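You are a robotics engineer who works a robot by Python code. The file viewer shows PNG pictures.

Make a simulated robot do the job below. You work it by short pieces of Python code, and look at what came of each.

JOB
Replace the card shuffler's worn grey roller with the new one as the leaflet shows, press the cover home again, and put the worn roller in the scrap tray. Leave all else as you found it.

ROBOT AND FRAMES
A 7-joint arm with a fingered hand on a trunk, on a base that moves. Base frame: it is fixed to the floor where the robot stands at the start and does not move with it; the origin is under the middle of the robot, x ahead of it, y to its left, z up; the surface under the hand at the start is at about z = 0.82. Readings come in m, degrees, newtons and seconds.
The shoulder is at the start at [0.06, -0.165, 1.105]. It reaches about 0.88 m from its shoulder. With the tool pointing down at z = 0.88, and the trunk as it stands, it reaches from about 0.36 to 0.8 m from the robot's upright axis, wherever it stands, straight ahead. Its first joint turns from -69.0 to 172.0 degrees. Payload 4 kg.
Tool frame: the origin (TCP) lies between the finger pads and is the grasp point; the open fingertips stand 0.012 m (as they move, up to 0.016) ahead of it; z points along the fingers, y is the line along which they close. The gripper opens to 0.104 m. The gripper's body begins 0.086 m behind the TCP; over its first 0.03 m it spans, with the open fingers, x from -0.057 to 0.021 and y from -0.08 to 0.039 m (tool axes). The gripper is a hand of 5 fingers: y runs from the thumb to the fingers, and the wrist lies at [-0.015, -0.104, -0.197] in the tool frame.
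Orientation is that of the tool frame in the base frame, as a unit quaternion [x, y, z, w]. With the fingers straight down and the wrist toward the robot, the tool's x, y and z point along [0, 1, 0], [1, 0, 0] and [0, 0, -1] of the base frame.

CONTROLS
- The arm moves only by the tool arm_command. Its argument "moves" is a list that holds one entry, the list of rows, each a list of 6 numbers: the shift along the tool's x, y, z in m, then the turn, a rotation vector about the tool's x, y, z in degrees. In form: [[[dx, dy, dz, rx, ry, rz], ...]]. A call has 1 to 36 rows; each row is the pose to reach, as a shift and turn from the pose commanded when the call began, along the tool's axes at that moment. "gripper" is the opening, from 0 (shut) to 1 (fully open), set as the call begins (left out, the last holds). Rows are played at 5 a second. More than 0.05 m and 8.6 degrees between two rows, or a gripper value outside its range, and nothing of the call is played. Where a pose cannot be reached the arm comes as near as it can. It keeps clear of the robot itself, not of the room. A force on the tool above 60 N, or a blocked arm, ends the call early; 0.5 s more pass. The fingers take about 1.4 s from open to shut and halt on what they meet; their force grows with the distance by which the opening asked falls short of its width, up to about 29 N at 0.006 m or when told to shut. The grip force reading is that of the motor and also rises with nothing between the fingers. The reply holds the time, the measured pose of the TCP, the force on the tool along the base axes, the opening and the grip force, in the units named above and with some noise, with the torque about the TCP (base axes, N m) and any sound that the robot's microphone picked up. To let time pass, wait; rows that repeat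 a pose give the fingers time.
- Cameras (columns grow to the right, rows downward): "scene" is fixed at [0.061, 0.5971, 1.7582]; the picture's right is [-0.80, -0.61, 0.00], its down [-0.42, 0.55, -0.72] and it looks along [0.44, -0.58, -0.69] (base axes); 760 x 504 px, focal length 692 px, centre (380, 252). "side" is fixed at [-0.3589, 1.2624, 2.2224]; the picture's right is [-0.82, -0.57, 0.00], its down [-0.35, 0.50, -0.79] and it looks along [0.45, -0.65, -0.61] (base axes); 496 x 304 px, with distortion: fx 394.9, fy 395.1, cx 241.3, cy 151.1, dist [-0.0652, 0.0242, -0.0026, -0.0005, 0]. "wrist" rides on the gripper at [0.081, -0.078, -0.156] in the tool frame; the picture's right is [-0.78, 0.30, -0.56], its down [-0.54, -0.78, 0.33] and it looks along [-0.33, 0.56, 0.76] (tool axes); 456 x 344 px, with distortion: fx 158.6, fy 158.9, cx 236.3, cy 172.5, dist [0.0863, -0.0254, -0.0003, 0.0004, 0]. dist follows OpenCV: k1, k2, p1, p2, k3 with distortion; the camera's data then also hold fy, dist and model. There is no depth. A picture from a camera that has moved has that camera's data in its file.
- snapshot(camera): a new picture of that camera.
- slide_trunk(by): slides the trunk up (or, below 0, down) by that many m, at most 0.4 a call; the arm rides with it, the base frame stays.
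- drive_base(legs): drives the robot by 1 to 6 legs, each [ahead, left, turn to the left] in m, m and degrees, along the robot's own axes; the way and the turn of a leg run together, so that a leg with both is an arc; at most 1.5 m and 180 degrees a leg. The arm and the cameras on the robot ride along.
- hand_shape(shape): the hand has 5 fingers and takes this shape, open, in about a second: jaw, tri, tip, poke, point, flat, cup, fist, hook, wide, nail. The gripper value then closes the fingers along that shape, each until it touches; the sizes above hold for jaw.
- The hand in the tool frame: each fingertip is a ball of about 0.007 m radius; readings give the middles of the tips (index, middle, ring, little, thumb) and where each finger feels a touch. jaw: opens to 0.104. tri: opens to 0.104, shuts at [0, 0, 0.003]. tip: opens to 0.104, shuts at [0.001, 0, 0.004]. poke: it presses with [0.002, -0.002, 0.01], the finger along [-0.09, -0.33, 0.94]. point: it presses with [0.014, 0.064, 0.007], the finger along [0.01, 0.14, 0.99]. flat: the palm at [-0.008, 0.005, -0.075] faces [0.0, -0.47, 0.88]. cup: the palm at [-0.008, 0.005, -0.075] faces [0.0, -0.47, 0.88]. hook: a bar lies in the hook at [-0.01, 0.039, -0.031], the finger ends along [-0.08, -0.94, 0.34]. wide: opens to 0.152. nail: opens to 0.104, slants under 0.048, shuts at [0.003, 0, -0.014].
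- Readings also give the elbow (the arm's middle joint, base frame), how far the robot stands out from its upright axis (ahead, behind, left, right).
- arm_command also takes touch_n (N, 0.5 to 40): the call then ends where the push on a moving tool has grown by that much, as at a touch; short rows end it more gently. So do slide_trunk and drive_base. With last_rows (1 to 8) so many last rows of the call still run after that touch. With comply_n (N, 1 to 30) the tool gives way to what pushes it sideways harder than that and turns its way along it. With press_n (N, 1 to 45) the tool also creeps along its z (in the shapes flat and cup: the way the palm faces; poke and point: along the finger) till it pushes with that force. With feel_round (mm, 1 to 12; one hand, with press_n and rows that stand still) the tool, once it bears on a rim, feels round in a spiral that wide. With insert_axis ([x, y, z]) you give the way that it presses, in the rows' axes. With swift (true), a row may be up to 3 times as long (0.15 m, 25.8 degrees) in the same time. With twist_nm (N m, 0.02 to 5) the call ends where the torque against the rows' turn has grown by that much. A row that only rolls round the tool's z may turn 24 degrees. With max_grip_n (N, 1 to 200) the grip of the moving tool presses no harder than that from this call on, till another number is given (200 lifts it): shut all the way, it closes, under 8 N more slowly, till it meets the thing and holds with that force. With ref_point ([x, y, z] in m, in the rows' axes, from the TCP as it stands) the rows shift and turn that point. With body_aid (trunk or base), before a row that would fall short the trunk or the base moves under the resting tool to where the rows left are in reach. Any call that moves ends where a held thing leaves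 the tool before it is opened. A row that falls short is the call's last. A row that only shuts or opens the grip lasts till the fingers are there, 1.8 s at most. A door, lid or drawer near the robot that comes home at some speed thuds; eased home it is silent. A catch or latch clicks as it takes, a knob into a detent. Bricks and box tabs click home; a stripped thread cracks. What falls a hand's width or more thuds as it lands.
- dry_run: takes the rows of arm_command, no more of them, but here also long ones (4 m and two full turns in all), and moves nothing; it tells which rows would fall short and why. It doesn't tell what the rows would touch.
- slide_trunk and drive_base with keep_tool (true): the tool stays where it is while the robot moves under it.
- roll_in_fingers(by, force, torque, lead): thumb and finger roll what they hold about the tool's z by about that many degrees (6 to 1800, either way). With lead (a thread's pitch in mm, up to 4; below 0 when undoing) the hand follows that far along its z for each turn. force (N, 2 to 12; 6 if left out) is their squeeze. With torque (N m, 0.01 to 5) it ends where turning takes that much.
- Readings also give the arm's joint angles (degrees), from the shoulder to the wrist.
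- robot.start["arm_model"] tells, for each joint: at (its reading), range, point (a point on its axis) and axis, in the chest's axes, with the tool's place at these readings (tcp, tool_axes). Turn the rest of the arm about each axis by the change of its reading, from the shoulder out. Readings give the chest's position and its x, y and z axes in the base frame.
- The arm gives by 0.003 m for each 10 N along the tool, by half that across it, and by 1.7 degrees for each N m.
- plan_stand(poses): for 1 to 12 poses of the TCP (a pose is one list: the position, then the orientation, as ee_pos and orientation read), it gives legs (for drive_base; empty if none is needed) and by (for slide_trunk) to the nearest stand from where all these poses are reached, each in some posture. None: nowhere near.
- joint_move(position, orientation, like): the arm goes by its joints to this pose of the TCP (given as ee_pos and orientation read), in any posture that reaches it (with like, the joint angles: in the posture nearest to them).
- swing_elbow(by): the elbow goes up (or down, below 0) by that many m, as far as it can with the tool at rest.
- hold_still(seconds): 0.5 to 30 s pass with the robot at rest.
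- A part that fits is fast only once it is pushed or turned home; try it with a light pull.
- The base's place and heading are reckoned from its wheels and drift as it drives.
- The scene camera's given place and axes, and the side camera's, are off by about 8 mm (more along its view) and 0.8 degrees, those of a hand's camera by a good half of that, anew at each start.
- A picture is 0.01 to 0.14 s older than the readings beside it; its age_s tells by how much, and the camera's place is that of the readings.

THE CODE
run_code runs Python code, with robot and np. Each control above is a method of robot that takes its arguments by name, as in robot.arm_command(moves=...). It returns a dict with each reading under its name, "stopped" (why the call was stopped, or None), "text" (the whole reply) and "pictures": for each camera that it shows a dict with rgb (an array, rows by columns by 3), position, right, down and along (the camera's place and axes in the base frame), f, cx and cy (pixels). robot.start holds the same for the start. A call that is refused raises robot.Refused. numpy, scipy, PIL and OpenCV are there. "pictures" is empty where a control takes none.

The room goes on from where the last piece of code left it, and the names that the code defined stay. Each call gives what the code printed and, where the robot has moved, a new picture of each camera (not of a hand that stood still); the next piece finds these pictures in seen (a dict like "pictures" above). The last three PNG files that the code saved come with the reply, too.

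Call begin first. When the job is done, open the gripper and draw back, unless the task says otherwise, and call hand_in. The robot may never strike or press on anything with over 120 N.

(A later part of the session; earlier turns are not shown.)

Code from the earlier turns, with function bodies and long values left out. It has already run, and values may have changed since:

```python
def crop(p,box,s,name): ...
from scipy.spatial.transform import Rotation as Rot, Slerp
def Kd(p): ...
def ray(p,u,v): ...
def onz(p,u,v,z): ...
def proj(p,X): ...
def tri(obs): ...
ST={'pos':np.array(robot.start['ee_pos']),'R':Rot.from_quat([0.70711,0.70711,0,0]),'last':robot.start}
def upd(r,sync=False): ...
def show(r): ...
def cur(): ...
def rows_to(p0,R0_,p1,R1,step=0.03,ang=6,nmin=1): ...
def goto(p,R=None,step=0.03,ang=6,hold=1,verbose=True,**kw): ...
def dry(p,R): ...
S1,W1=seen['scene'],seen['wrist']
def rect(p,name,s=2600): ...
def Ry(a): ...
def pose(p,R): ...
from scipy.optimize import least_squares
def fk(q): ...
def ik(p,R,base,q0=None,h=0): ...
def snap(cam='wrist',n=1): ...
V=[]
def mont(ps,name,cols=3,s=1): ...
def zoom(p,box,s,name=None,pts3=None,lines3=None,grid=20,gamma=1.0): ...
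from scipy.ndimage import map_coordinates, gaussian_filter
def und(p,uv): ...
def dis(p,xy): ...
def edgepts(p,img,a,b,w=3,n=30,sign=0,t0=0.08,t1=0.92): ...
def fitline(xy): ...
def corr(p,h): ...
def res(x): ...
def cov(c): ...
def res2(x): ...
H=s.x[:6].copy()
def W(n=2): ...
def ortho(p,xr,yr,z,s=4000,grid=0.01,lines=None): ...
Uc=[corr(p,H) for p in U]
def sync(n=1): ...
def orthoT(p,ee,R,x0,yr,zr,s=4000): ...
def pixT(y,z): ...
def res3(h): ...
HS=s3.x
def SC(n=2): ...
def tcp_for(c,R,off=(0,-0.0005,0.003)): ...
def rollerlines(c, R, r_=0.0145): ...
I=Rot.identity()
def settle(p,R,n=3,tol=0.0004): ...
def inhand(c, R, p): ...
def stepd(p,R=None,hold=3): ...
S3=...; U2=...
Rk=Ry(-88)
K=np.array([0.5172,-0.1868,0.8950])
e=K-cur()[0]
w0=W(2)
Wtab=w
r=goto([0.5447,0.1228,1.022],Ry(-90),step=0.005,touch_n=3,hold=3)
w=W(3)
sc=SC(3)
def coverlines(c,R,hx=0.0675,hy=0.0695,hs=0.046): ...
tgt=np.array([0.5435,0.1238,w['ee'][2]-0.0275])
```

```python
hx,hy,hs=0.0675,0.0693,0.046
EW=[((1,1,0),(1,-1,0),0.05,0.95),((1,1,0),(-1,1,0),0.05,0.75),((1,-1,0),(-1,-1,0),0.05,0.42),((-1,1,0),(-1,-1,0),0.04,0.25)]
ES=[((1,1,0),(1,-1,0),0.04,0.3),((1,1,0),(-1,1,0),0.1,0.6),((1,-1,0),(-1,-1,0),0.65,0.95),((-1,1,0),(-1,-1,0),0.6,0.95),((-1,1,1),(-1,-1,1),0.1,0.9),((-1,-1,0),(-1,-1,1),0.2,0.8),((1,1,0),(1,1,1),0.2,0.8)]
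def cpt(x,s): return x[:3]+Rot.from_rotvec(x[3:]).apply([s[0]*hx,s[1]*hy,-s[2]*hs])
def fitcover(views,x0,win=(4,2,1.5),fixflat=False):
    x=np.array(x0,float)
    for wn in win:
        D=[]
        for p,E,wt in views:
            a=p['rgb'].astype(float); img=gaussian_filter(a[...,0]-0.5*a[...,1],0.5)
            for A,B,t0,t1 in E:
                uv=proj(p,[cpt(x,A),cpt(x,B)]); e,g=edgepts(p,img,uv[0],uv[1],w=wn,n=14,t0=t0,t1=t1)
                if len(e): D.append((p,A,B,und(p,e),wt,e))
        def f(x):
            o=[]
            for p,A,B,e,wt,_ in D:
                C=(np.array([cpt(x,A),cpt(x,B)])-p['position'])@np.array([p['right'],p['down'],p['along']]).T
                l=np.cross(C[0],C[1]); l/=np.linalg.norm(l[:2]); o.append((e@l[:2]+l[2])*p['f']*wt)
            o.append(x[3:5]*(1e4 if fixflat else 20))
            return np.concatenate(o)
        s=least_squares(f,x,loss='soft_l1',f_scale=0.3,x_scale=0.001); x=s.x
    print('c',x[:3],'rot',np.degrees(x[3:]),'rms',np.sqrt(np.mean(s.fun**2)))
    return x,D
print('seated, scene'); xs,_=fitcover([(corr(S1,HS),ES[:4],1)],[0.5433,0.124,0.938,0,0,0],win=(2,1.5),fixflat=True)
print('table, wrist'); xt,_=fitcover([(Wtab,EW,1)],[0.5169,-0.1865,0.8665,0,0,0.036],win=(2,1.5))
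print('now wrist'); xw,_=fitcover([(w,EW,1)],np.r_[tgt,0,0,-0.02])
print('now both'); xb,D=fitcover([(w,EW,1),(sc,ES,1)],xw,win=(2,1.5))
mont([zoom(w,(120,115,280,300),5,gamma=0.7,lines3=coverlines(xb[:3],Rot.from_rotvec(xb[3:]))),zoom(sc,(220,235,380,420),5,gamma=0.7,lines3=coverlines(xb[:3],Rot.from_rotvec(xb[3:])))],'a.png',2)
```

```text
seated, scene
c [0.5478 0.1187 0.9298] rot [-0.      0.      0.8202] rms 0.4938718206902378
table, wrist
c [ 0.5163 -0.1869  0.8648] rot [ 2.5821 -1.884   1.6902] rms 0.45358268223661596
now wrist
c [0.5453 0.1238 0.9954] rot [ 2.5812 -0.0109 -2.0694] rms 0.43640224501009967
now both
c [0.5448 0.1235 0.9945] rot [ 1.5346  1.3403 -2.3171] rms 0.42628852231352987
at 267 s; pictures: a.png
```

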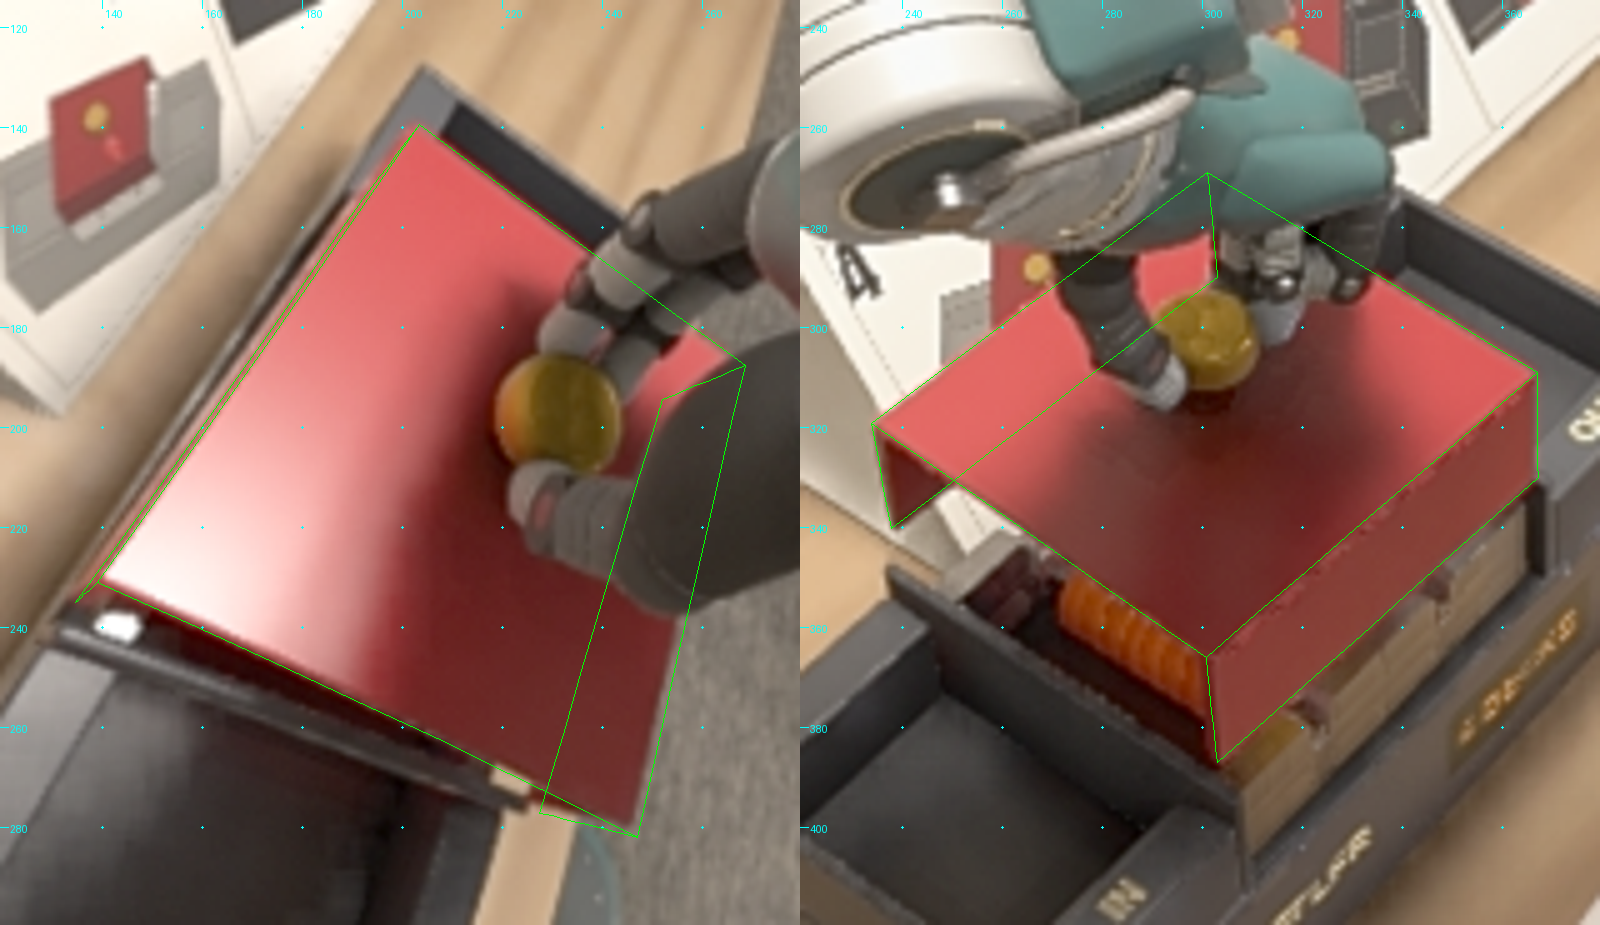

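```python
dR=Rot.from_rotvec([-0.4,-1.6,2.1],degrees=True)
c_now=np.array([0.5453,0.1238,0.995]); c_t=np.array([0.5437,0.1238,0.989])
pn=c_t+dR.apply(ST['pos']-c_now); Rn2=dR*ST['R']
r=goto(pn,Rn2,step=0.002,ang=0.7,touch_n=3,hold=3)
w=W(3); sc=SC(3)
xw,_=fitcover([(w,EW,1)],np.r_[c_t,0.03,-0.02,0],win=(3,2,1.5))
xb,D=fitcover([(w,EW,1),(sc,ES,1)],np.r_[c_t,0,0,0],win=(3,2,1.5))
tgt=np.r_[c_t[:2],xb[2]]
mont([zoom(w,(120,115,280,300),5,gamma=0.7,lines3=coverlines(tgt,I)),zoom(sc,(220,235,380,420),5,gamma=0.7,lines3=coverlines(tgt,I))],'a.png',2)
```

```text
t 268.9 pos [0.5427 0.1215 1.0156] q [1.    0.017 0.013 0.002] F [0.7, 0.4, -2.3] M [0.0, 0.02, -0.01] open 0.0235 ff 11.7 stop None
c [0.5453 0.1233 0.9873] rot [ 0.4291 -0.2259 -0.4381] rms 0.35800850668684603
c [0.5443 0.1228 0.9859] rot [-0.2965  0.5964 -0.7566] rms 0.5287472030334354
at 269 s; pictures: scene, wrist, side, a.png
```

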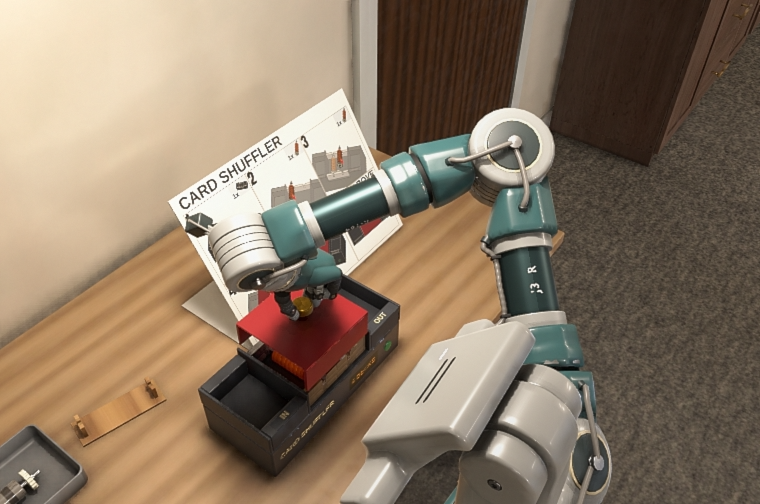

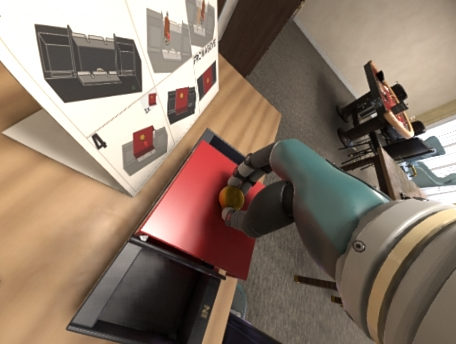

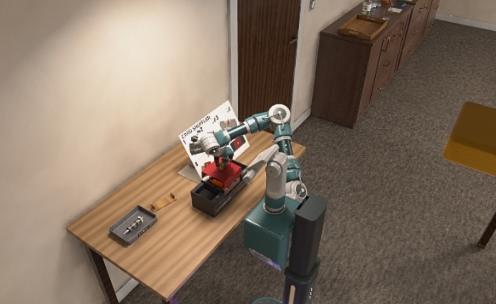

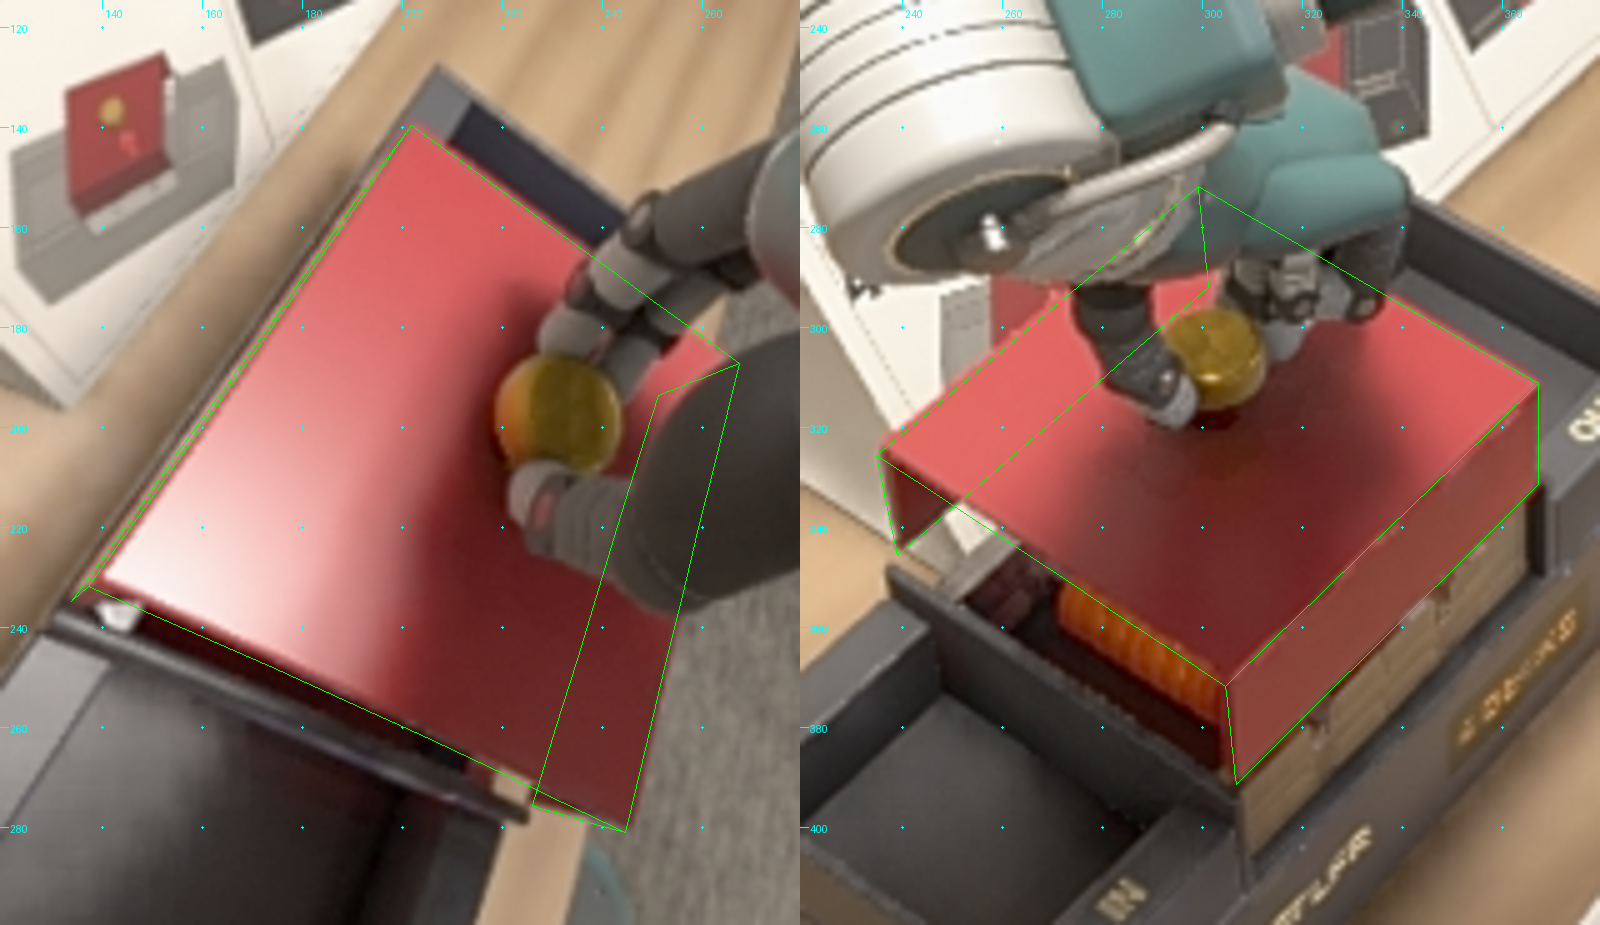

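```python
Rc3=Rot.from_rotvec([0,-0.2,0.5],degrees=True)*ST['R']; pc3=ST['pos']+[-0.0003,0.0008,0]
r=goto(pc3,Rc3,hold=2)
r=goto(pc3+[0,0,-0.015],Rc3,step=0.001,touch_n=2.5,hold=2); print(r.get('mean force'))
w=W(3); sc=SC(3)
xb,D=fitcover([(w,EW,1),(sc,ES,1)],np.r_[c_t[:2],w['ee'][2]-0.029,0,0,0],win=(3,2,1.5))
mont([zoom(w,(120,115,280,300),5,gamma=0.7),zoom(sc,(220,235,380,420),5,gamma=0.7)],'a.png',2)
```

```text
t 269.6 pos [0.5427 0.122  1.0152] q [1.    0.022 0.016 0.006] F [-0.4, 0.2, -1.7] M [0.03, 0.02, -0.02] open 0.0236 ff 12.2 stop None
t 272.5 pos [0.5426 0.1221 1.0061] q [1.    0.022 0.016 0.005] F [0.3, -0.7, -0.7] M [0.03, -0.02, 0.01] open 0.024 ff 11.8 stop stopped in row 12: the force on the tool changed by as much as was asked; the commanded pose now lies on the row's line, as far along as the tool got
None
c [0.5434 0.1258 0.9793] rot [ 0.5772 -3.2317  1.3335] rms 0.4510731205556513
at 272 s; pictures: scene, wrist, side, a.png
```

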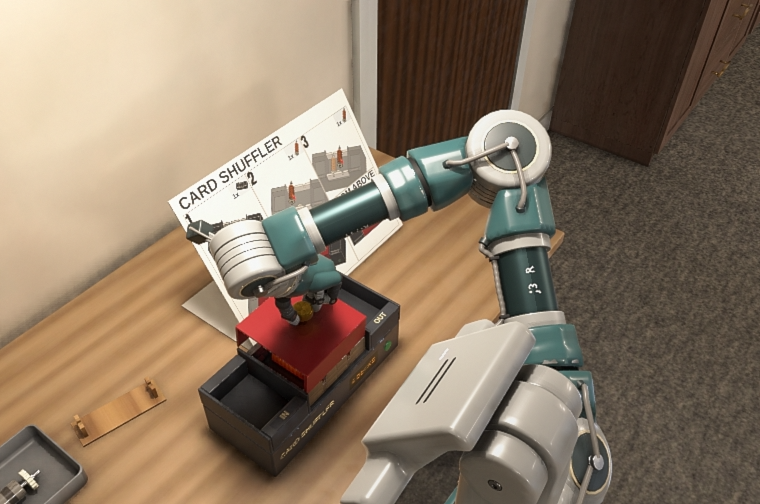

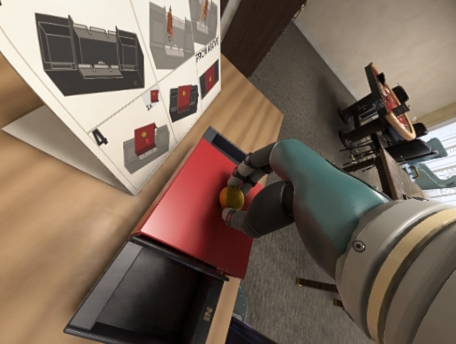

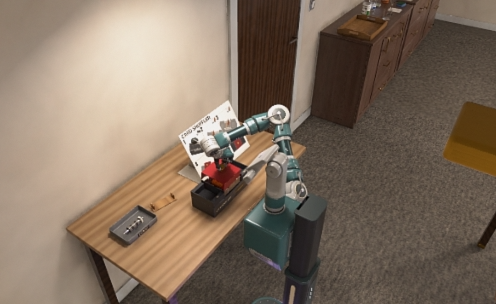

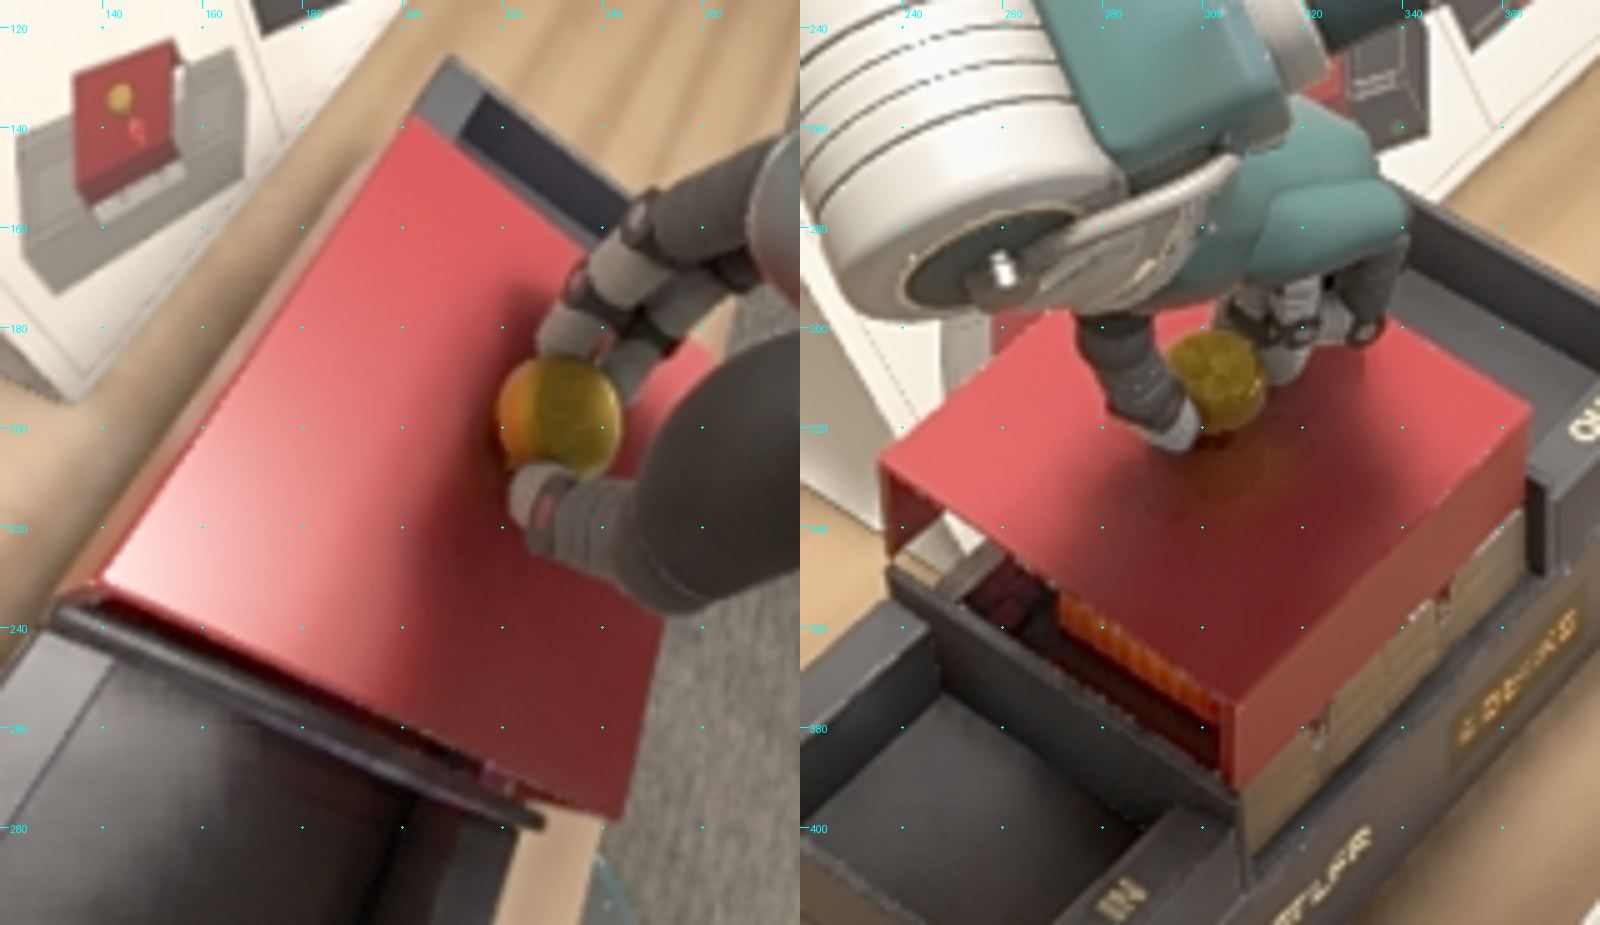

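```python
r=goto(pc3+[0,0,0.003],Rc3,step=0.002,hold=3)
w=W(3); sc=SC(3)
xw,_=fitcover([(w,EW,1)],np.r_[xb[:2],w['ee'][2]-0.028,xb[3:]],win=(3,2,1.5))
xb,D=fitcover([(w,EW,1),(sc,ES,1)],np.r_[xb[:2],w['ee'][2]-0.028,xb[3:]],win=(3,2,1.5))
mont([zoom(w,(120,115,280,300),5,gamma=0.7,lines3=coverlines(xb[:3],Rot.from_rotvec(xb[3:]))),zoom(sc,(220,235,380,420),5,gamma=0.7,lines3=coverlines(xb[:3],Rot.from_rotvec(xb[3:])))],'a.png',2)
```

```text
t 274.5 pos [0.5424 0.1243 1.0189] q [1.    0.022 0.016 0.006] F [-0.1, 0.6, -2.5] M [0.02, 0.04, 0.0] open 0.024 ff 12.4 stop None
c [0.5436 0.1268 0.9905] rot [ 0.3422 -1.5348  0.2227] rms 0.33252747875920086
c [0.5435 0.1262 0.99  ] rot [-0.526  -0.4722  0.2465] rms 0.41705325927536635
at 275 s; pictures: scene, wrist, side, a.png
```

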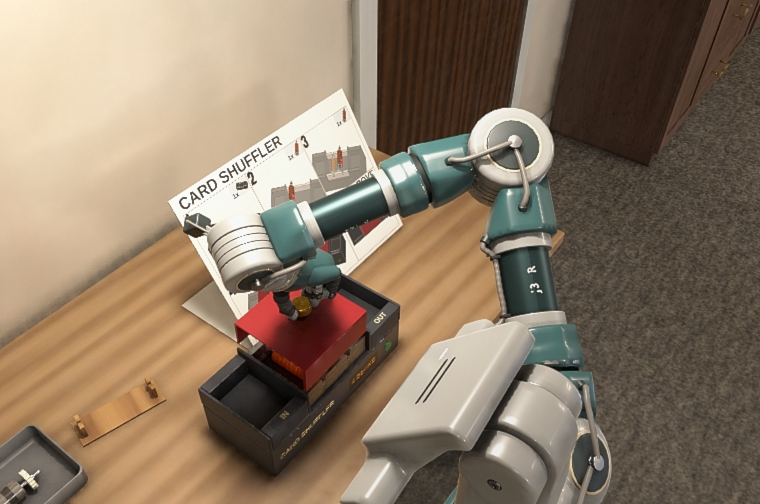

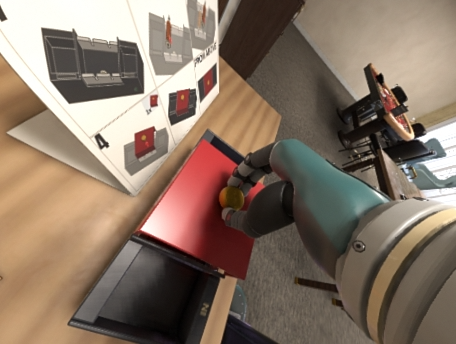

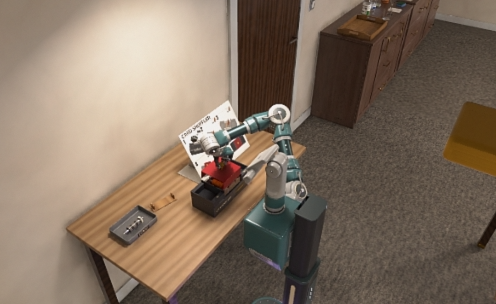

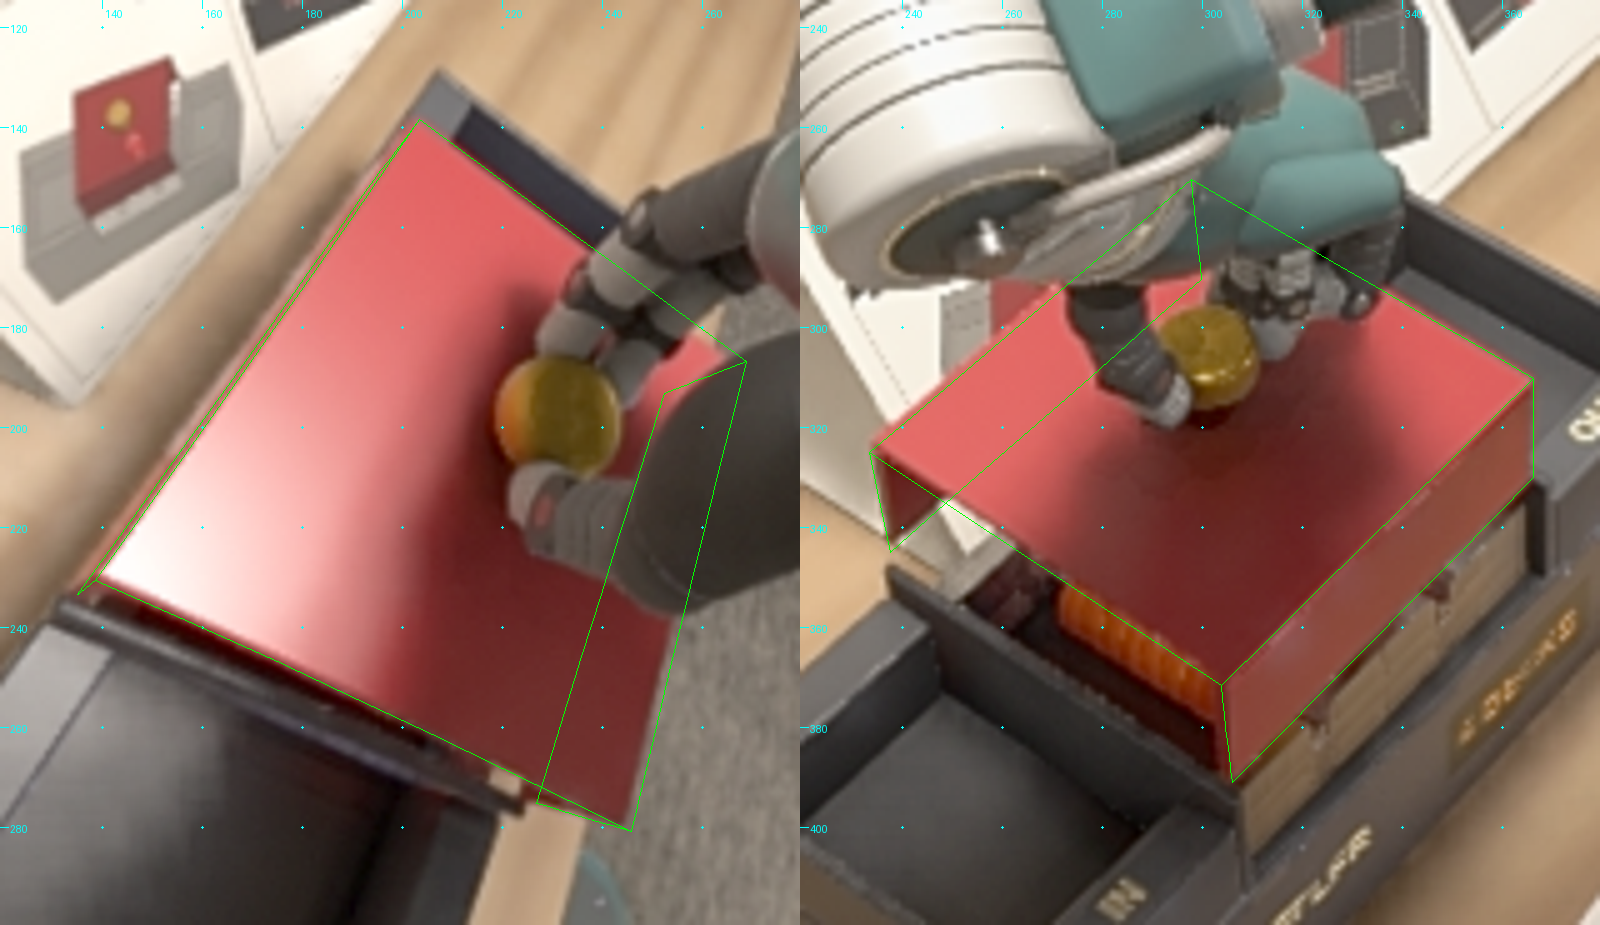

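```python
Rc4=Rot.from_rotvec([0,0.2,-0.3],degrees=True)*Rc3; pc4=pc3+[0.0003,-0.0014,0]
r=goto(pc4+[0,0,-0.001],Rc4,step=0.001,hold=2)
w=W(2); sc=SC(2)
xb,D=fitcover([(w,EW,1),(sc,ES,1)],np.r_[0.5437,0.1235,w['ee'][2]-0.029,0,0,0],win=(3,2,1.5))
r=goto(pc4+[0,0,-0.013],Rc4,step=0.001,touch_n=2.5,hold=2); print(r.get('mean force'))
w=W(3); sc=SC(3)
xb,D=fitcover([(w,EW,1),(sc,ES,1)],np.r_[0.5437,0.1235,w['ee'][2]-0.029,0,0,0],win=(3,2,1.5))
mont([zoom(w,(120,115,280,300),5,gamma=0.7),zoom(sc,(220,235,380,420),5,gamma=0.7)],'a.png',2)
```

```text
t 276.2 pos [0.5428 0.1229 1.0169] q [1.    0.022 0.012 0.   ] F [0.8, -0.1, -2.0] M [-0.02, 0.02, -0.01] open 0.024 ff 11.8 stop None
c [0.5431 0.1241 0.988 ] rot [ 0.8066 -1.2401  0.6108] rms 0.44287678970620203
t 279.3 pos [0.5415 0.1235 1.0072] q [1.    0.022 0.014 0.001] F [-0.7, -0.5, 0.2] M [-0.01, 0.01, -0.03] open 0.024 ff 11.7 stop stopped in row 13: the force on the tool changed by as much as was asked; the commanded pose now lies on the row's line, as far along as the tool got
None
c [0.5448 0.1252 0.9783] rot [ 1.099  -3.0643  1.8039] rms 0.5082731298223248
at 279 s; pictures: scene, wrist, side, a.png
```

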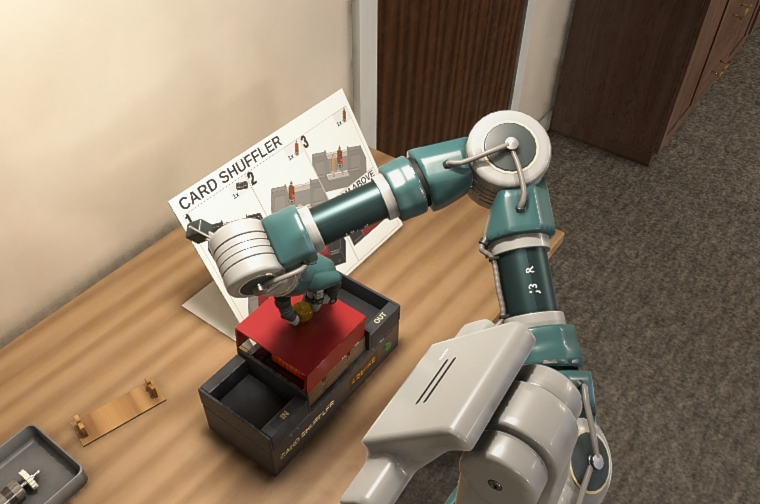

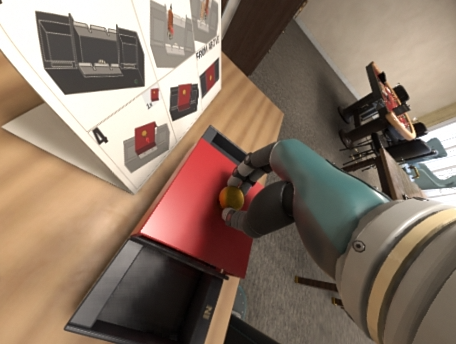

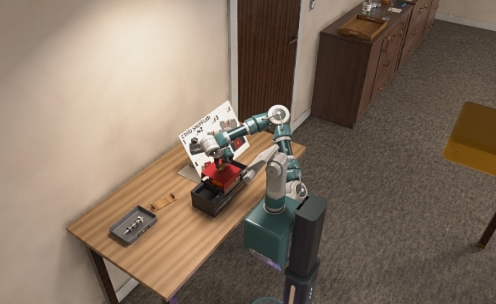

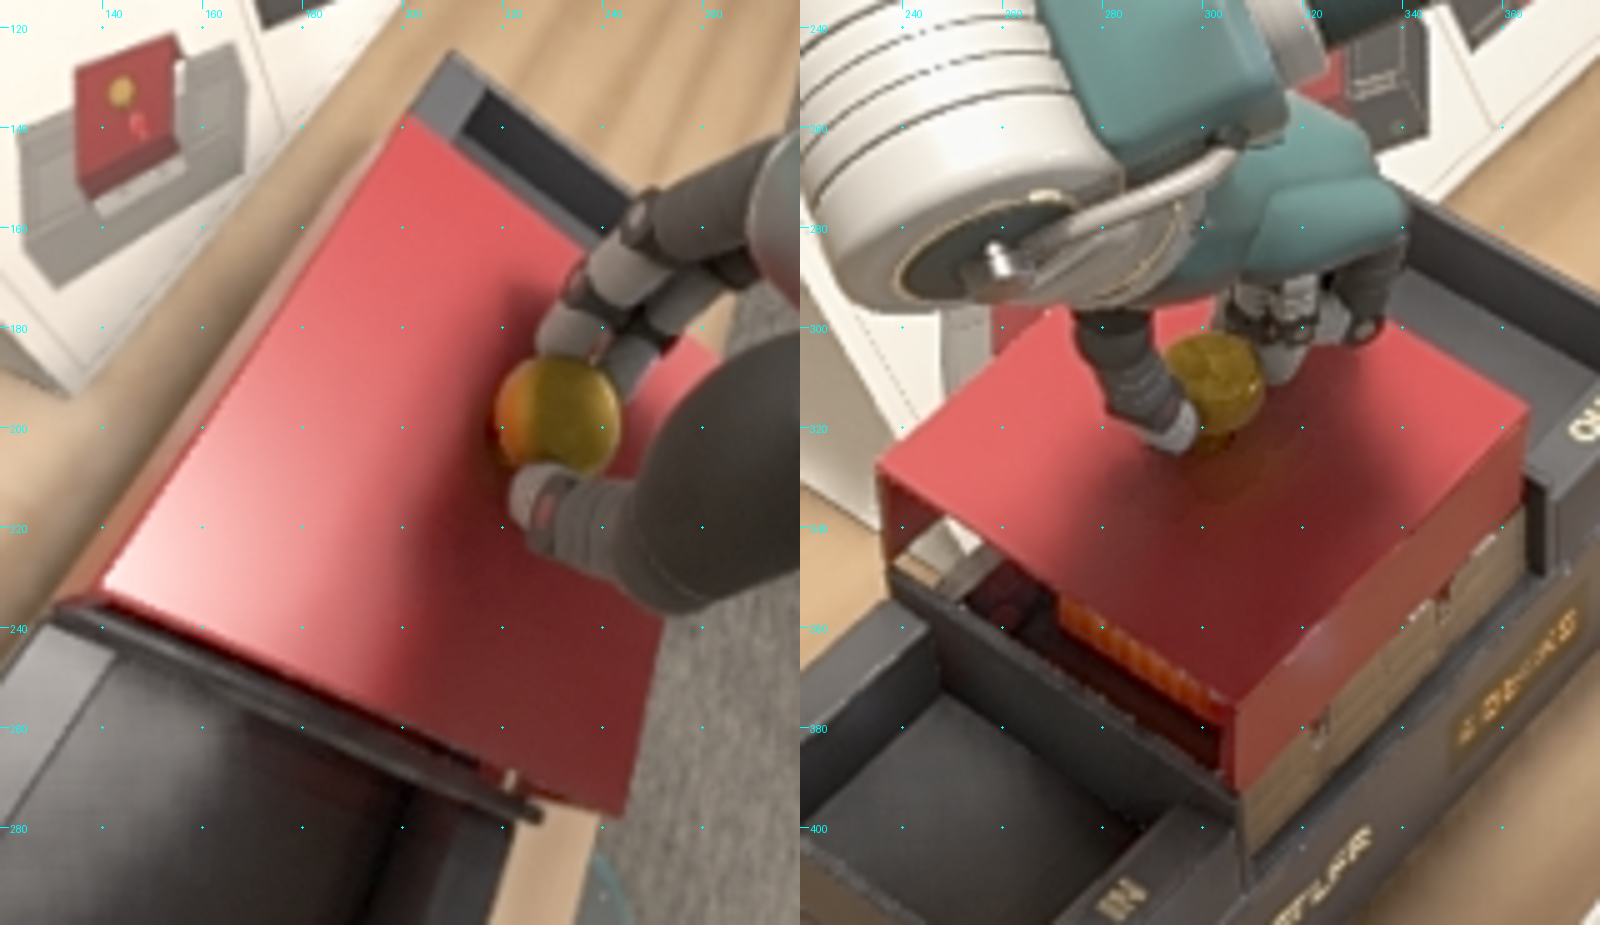

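```python
p5=ST['pos'].copy(); R5=ST['R']; print(p5)
R6=Rot.from_rotvec([0,0.3,-1.0],degrees=True)*R5
r=stepd(p5+[0,0,0.003])
r=stepd(p5+[0.0005,-0.0015,0.004],R6)
r=stepd(p5+[0.0005,-0.0028,0.004],R6)
w=W(3); sc=SC(3)
xb,D=fitcover([(w,EW,1),(sc,ES,1)],np.r_[0.5437,0.1235,w['ee'][2]-0.029,0,-0.02,0],win=(3,2,1.5))
mont([zoom(w,(120,115,280,300),5,gamma=0.7),zoom(sc,(220,235,380,420),5,gamma=0.7)],'a.png',2)
```

```text
[0.5415 0.1235 1.0072]
[0.5415 0.1235 1.0102] -> [0.5421 0.1223 1.0093] F [-0.06, -0.28, -1.87] M [0.03, 0.02, -0.03] 0.024 None None
[0.542  0.122  1.0112] -> [0.5441 0.1211 1.0106] F [-0.01, -0.06, -2.0] M [-0.02, 0.02, 0.01] 0.024 None None
[0.542  0.1207 1.0112] -> [0.5436 0.1197 1.0114] F [0.24, 0.4, -1.8] M [0.0, 0.01, 0.0] 0.024 None None
c [0.544  0.1229 0.983 ] rot [ 1.4296 -1.8528  0.2147] rms 0.4631815008511295
at 282 s; pictures: scene, wrist, side, a.png
```

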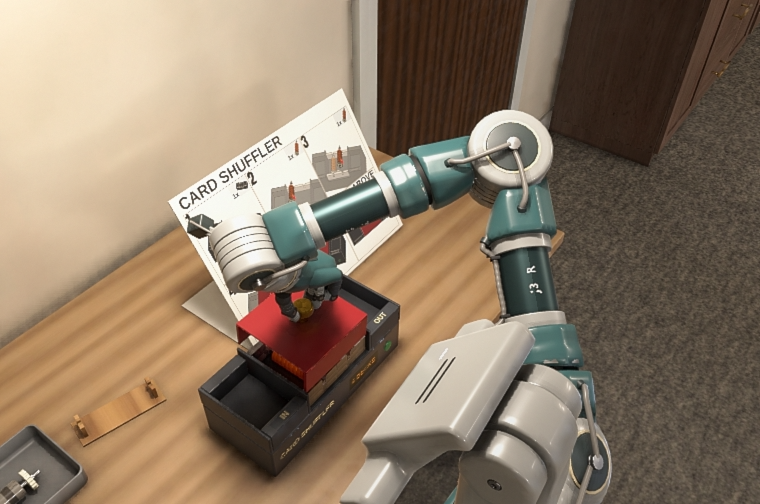

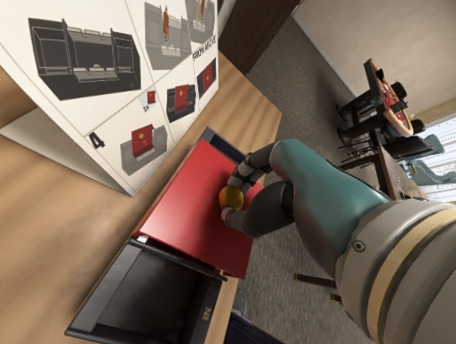

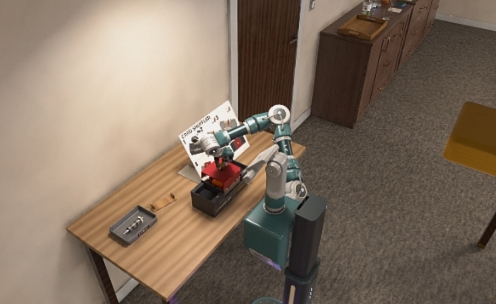

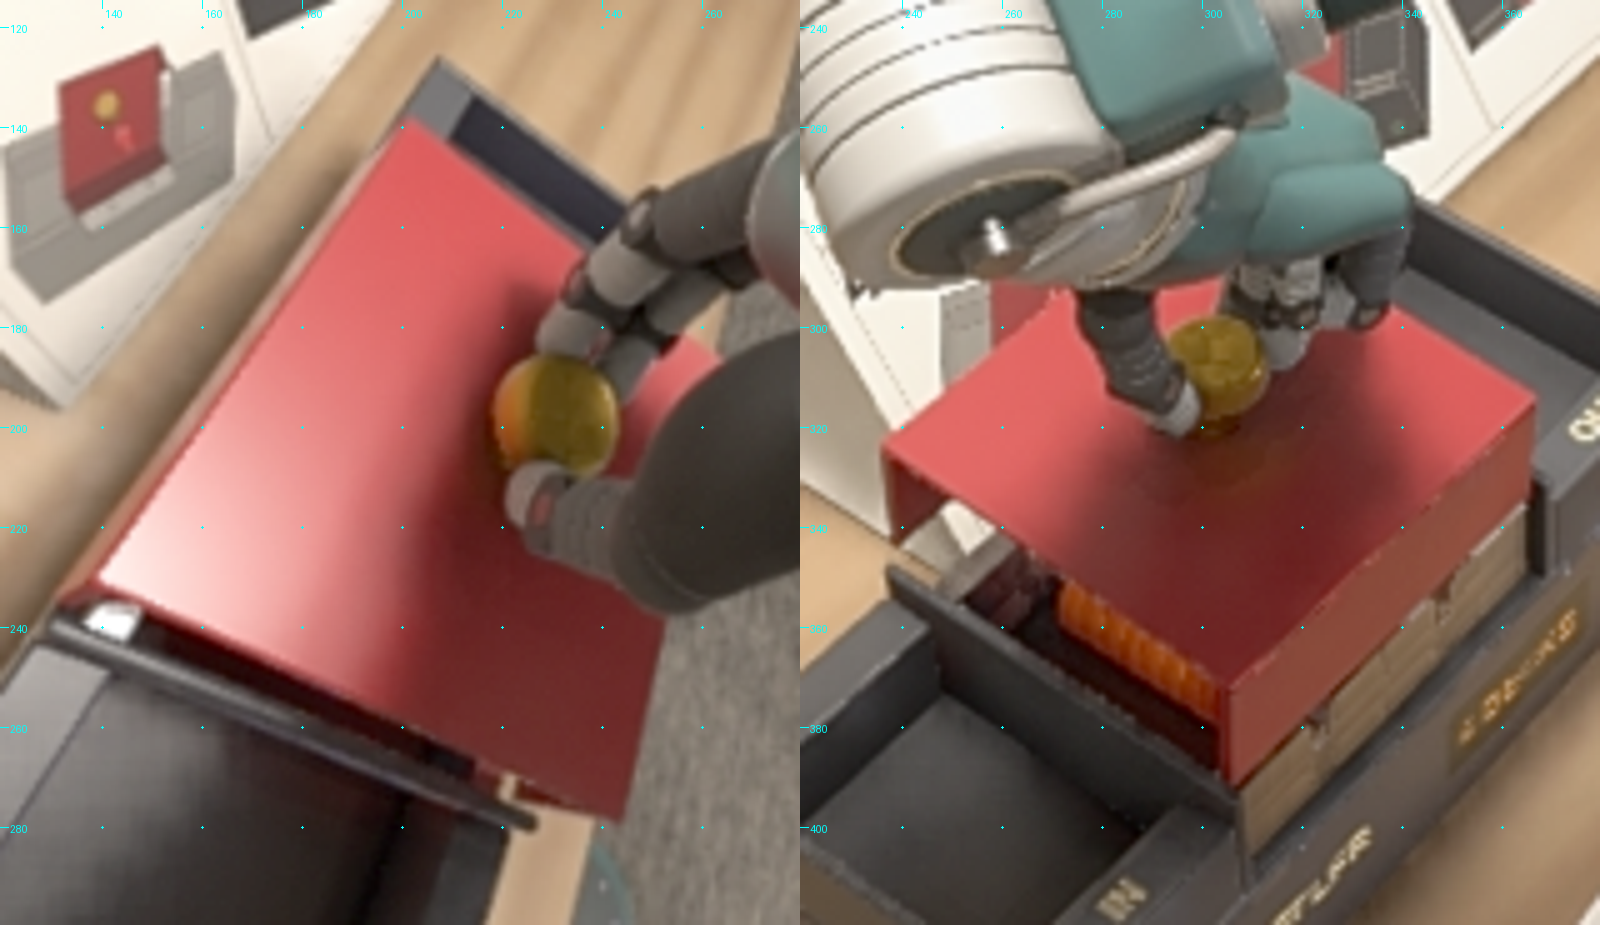

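```python
def g(p,ga=0.55):
    q=dict(p); q['rgb']=(255*(p['rgb']/255.)**ga).astype(np.uint8); return q
mont([ortho(g(p),(0.465,0.62),(0.04,0.21),0.936,s=3600) for p in [Uc[2],Uc[5],U2[1],corr(V[5],H),corr(V[1],H),S3]],'a.png')
xs2,_=fitcover([(corr(V[5],H),EW,1),(corr(V[4],H),EW,1),(corr(S1,HS),ES[:4],1)],[0.5433,0.124,0.938,0,0,0],win=(2,1.5))
```

```text
c [0.544  0.1233 0.9366] rot [0.4601 0.838  0.5479] rms 0.48010700744988205
at 282 s; pictures: a.png
```

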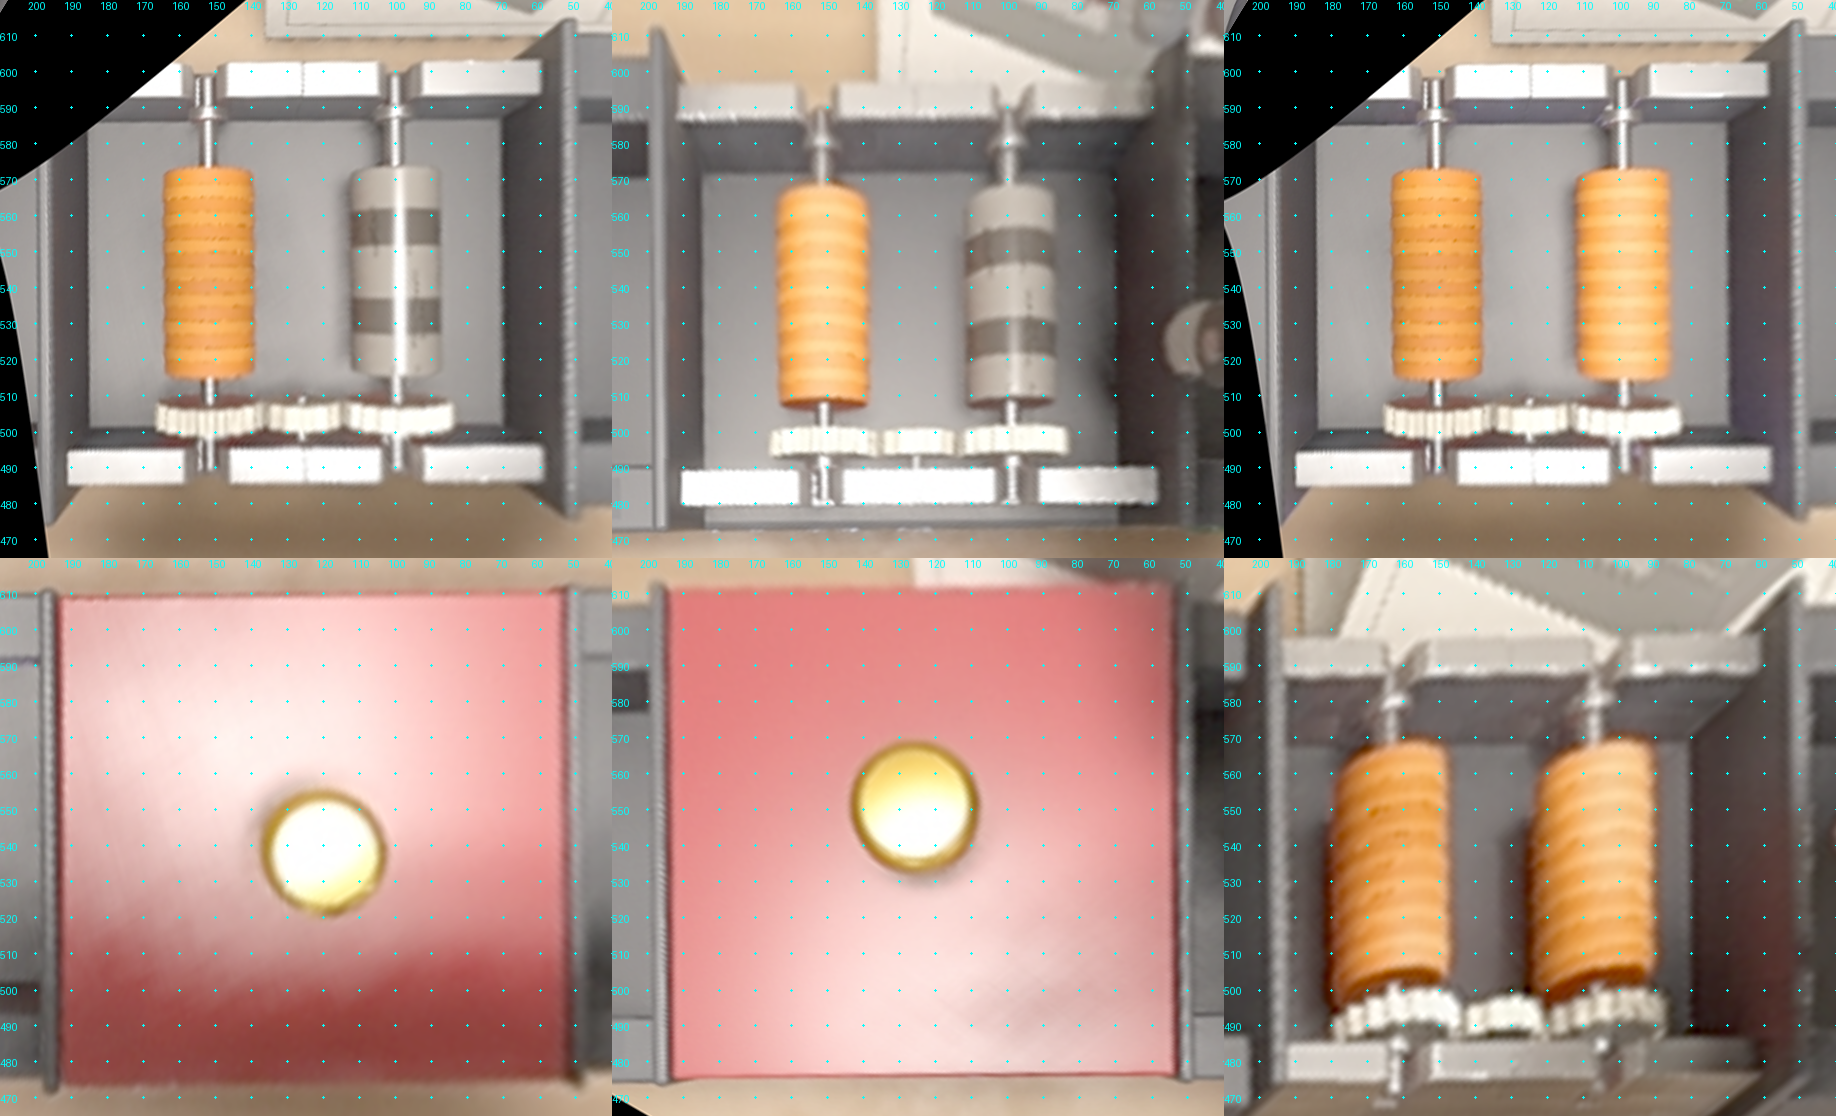

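```python
def fitnow(x0=None,n=3):
    global w,sc,xb
    w=W(n); sc=SC(n)
    xb,D=fitcover([(w,EW,1),(sc,ES,1)],np.r_[0.544,0.1233,w['ee'][2]-0.0285,0,0,0] if x0 is None else x0,win=(3,2,1.5,1.5)); return xb
def correct(xb,dz=0,cy=0.1231,gain=1.0):
    dR=Rot.from_rotvec(gain*(np.radians([0.3,0.4,0.2])-xb[3:]))
    ct=xb[:3]+gain*np.array([0.544-xb[0],cy-xb[1],0])+[0,0,dz]
    return ct+dR.apply(ST['pos']-xb[:3]),dR*ST['R']
p7,R7=correct(xb,dz=0.001)
r=goto(p7,R7,step=0.001,ang=0.7,hold=3); print(r['mean force'])
fitnow()
mont([zoom(w,(120,115,280,300),5,gamma=0.7),zoom(sc,(220,235,380,420),5,gamma=0.7)],'a.png',2)
```

```text
t 283.4 pos [0.5437 0.1217 1.0109] q [ 1.     0.014 -0.009  0.011] F [0.1, 0.3, -2.2] M [0.06, -0.01, 0.01] open 0.024 ff 12.0 stop None
[0.27, 0.58, -1.94]
c [0.5445 0.1234 0.9832] rot [ 0.1365 -0.2852  0.5575] rms 0.4116021778284269
at 283 s; pictures: scene, wrist, side, a.png
```

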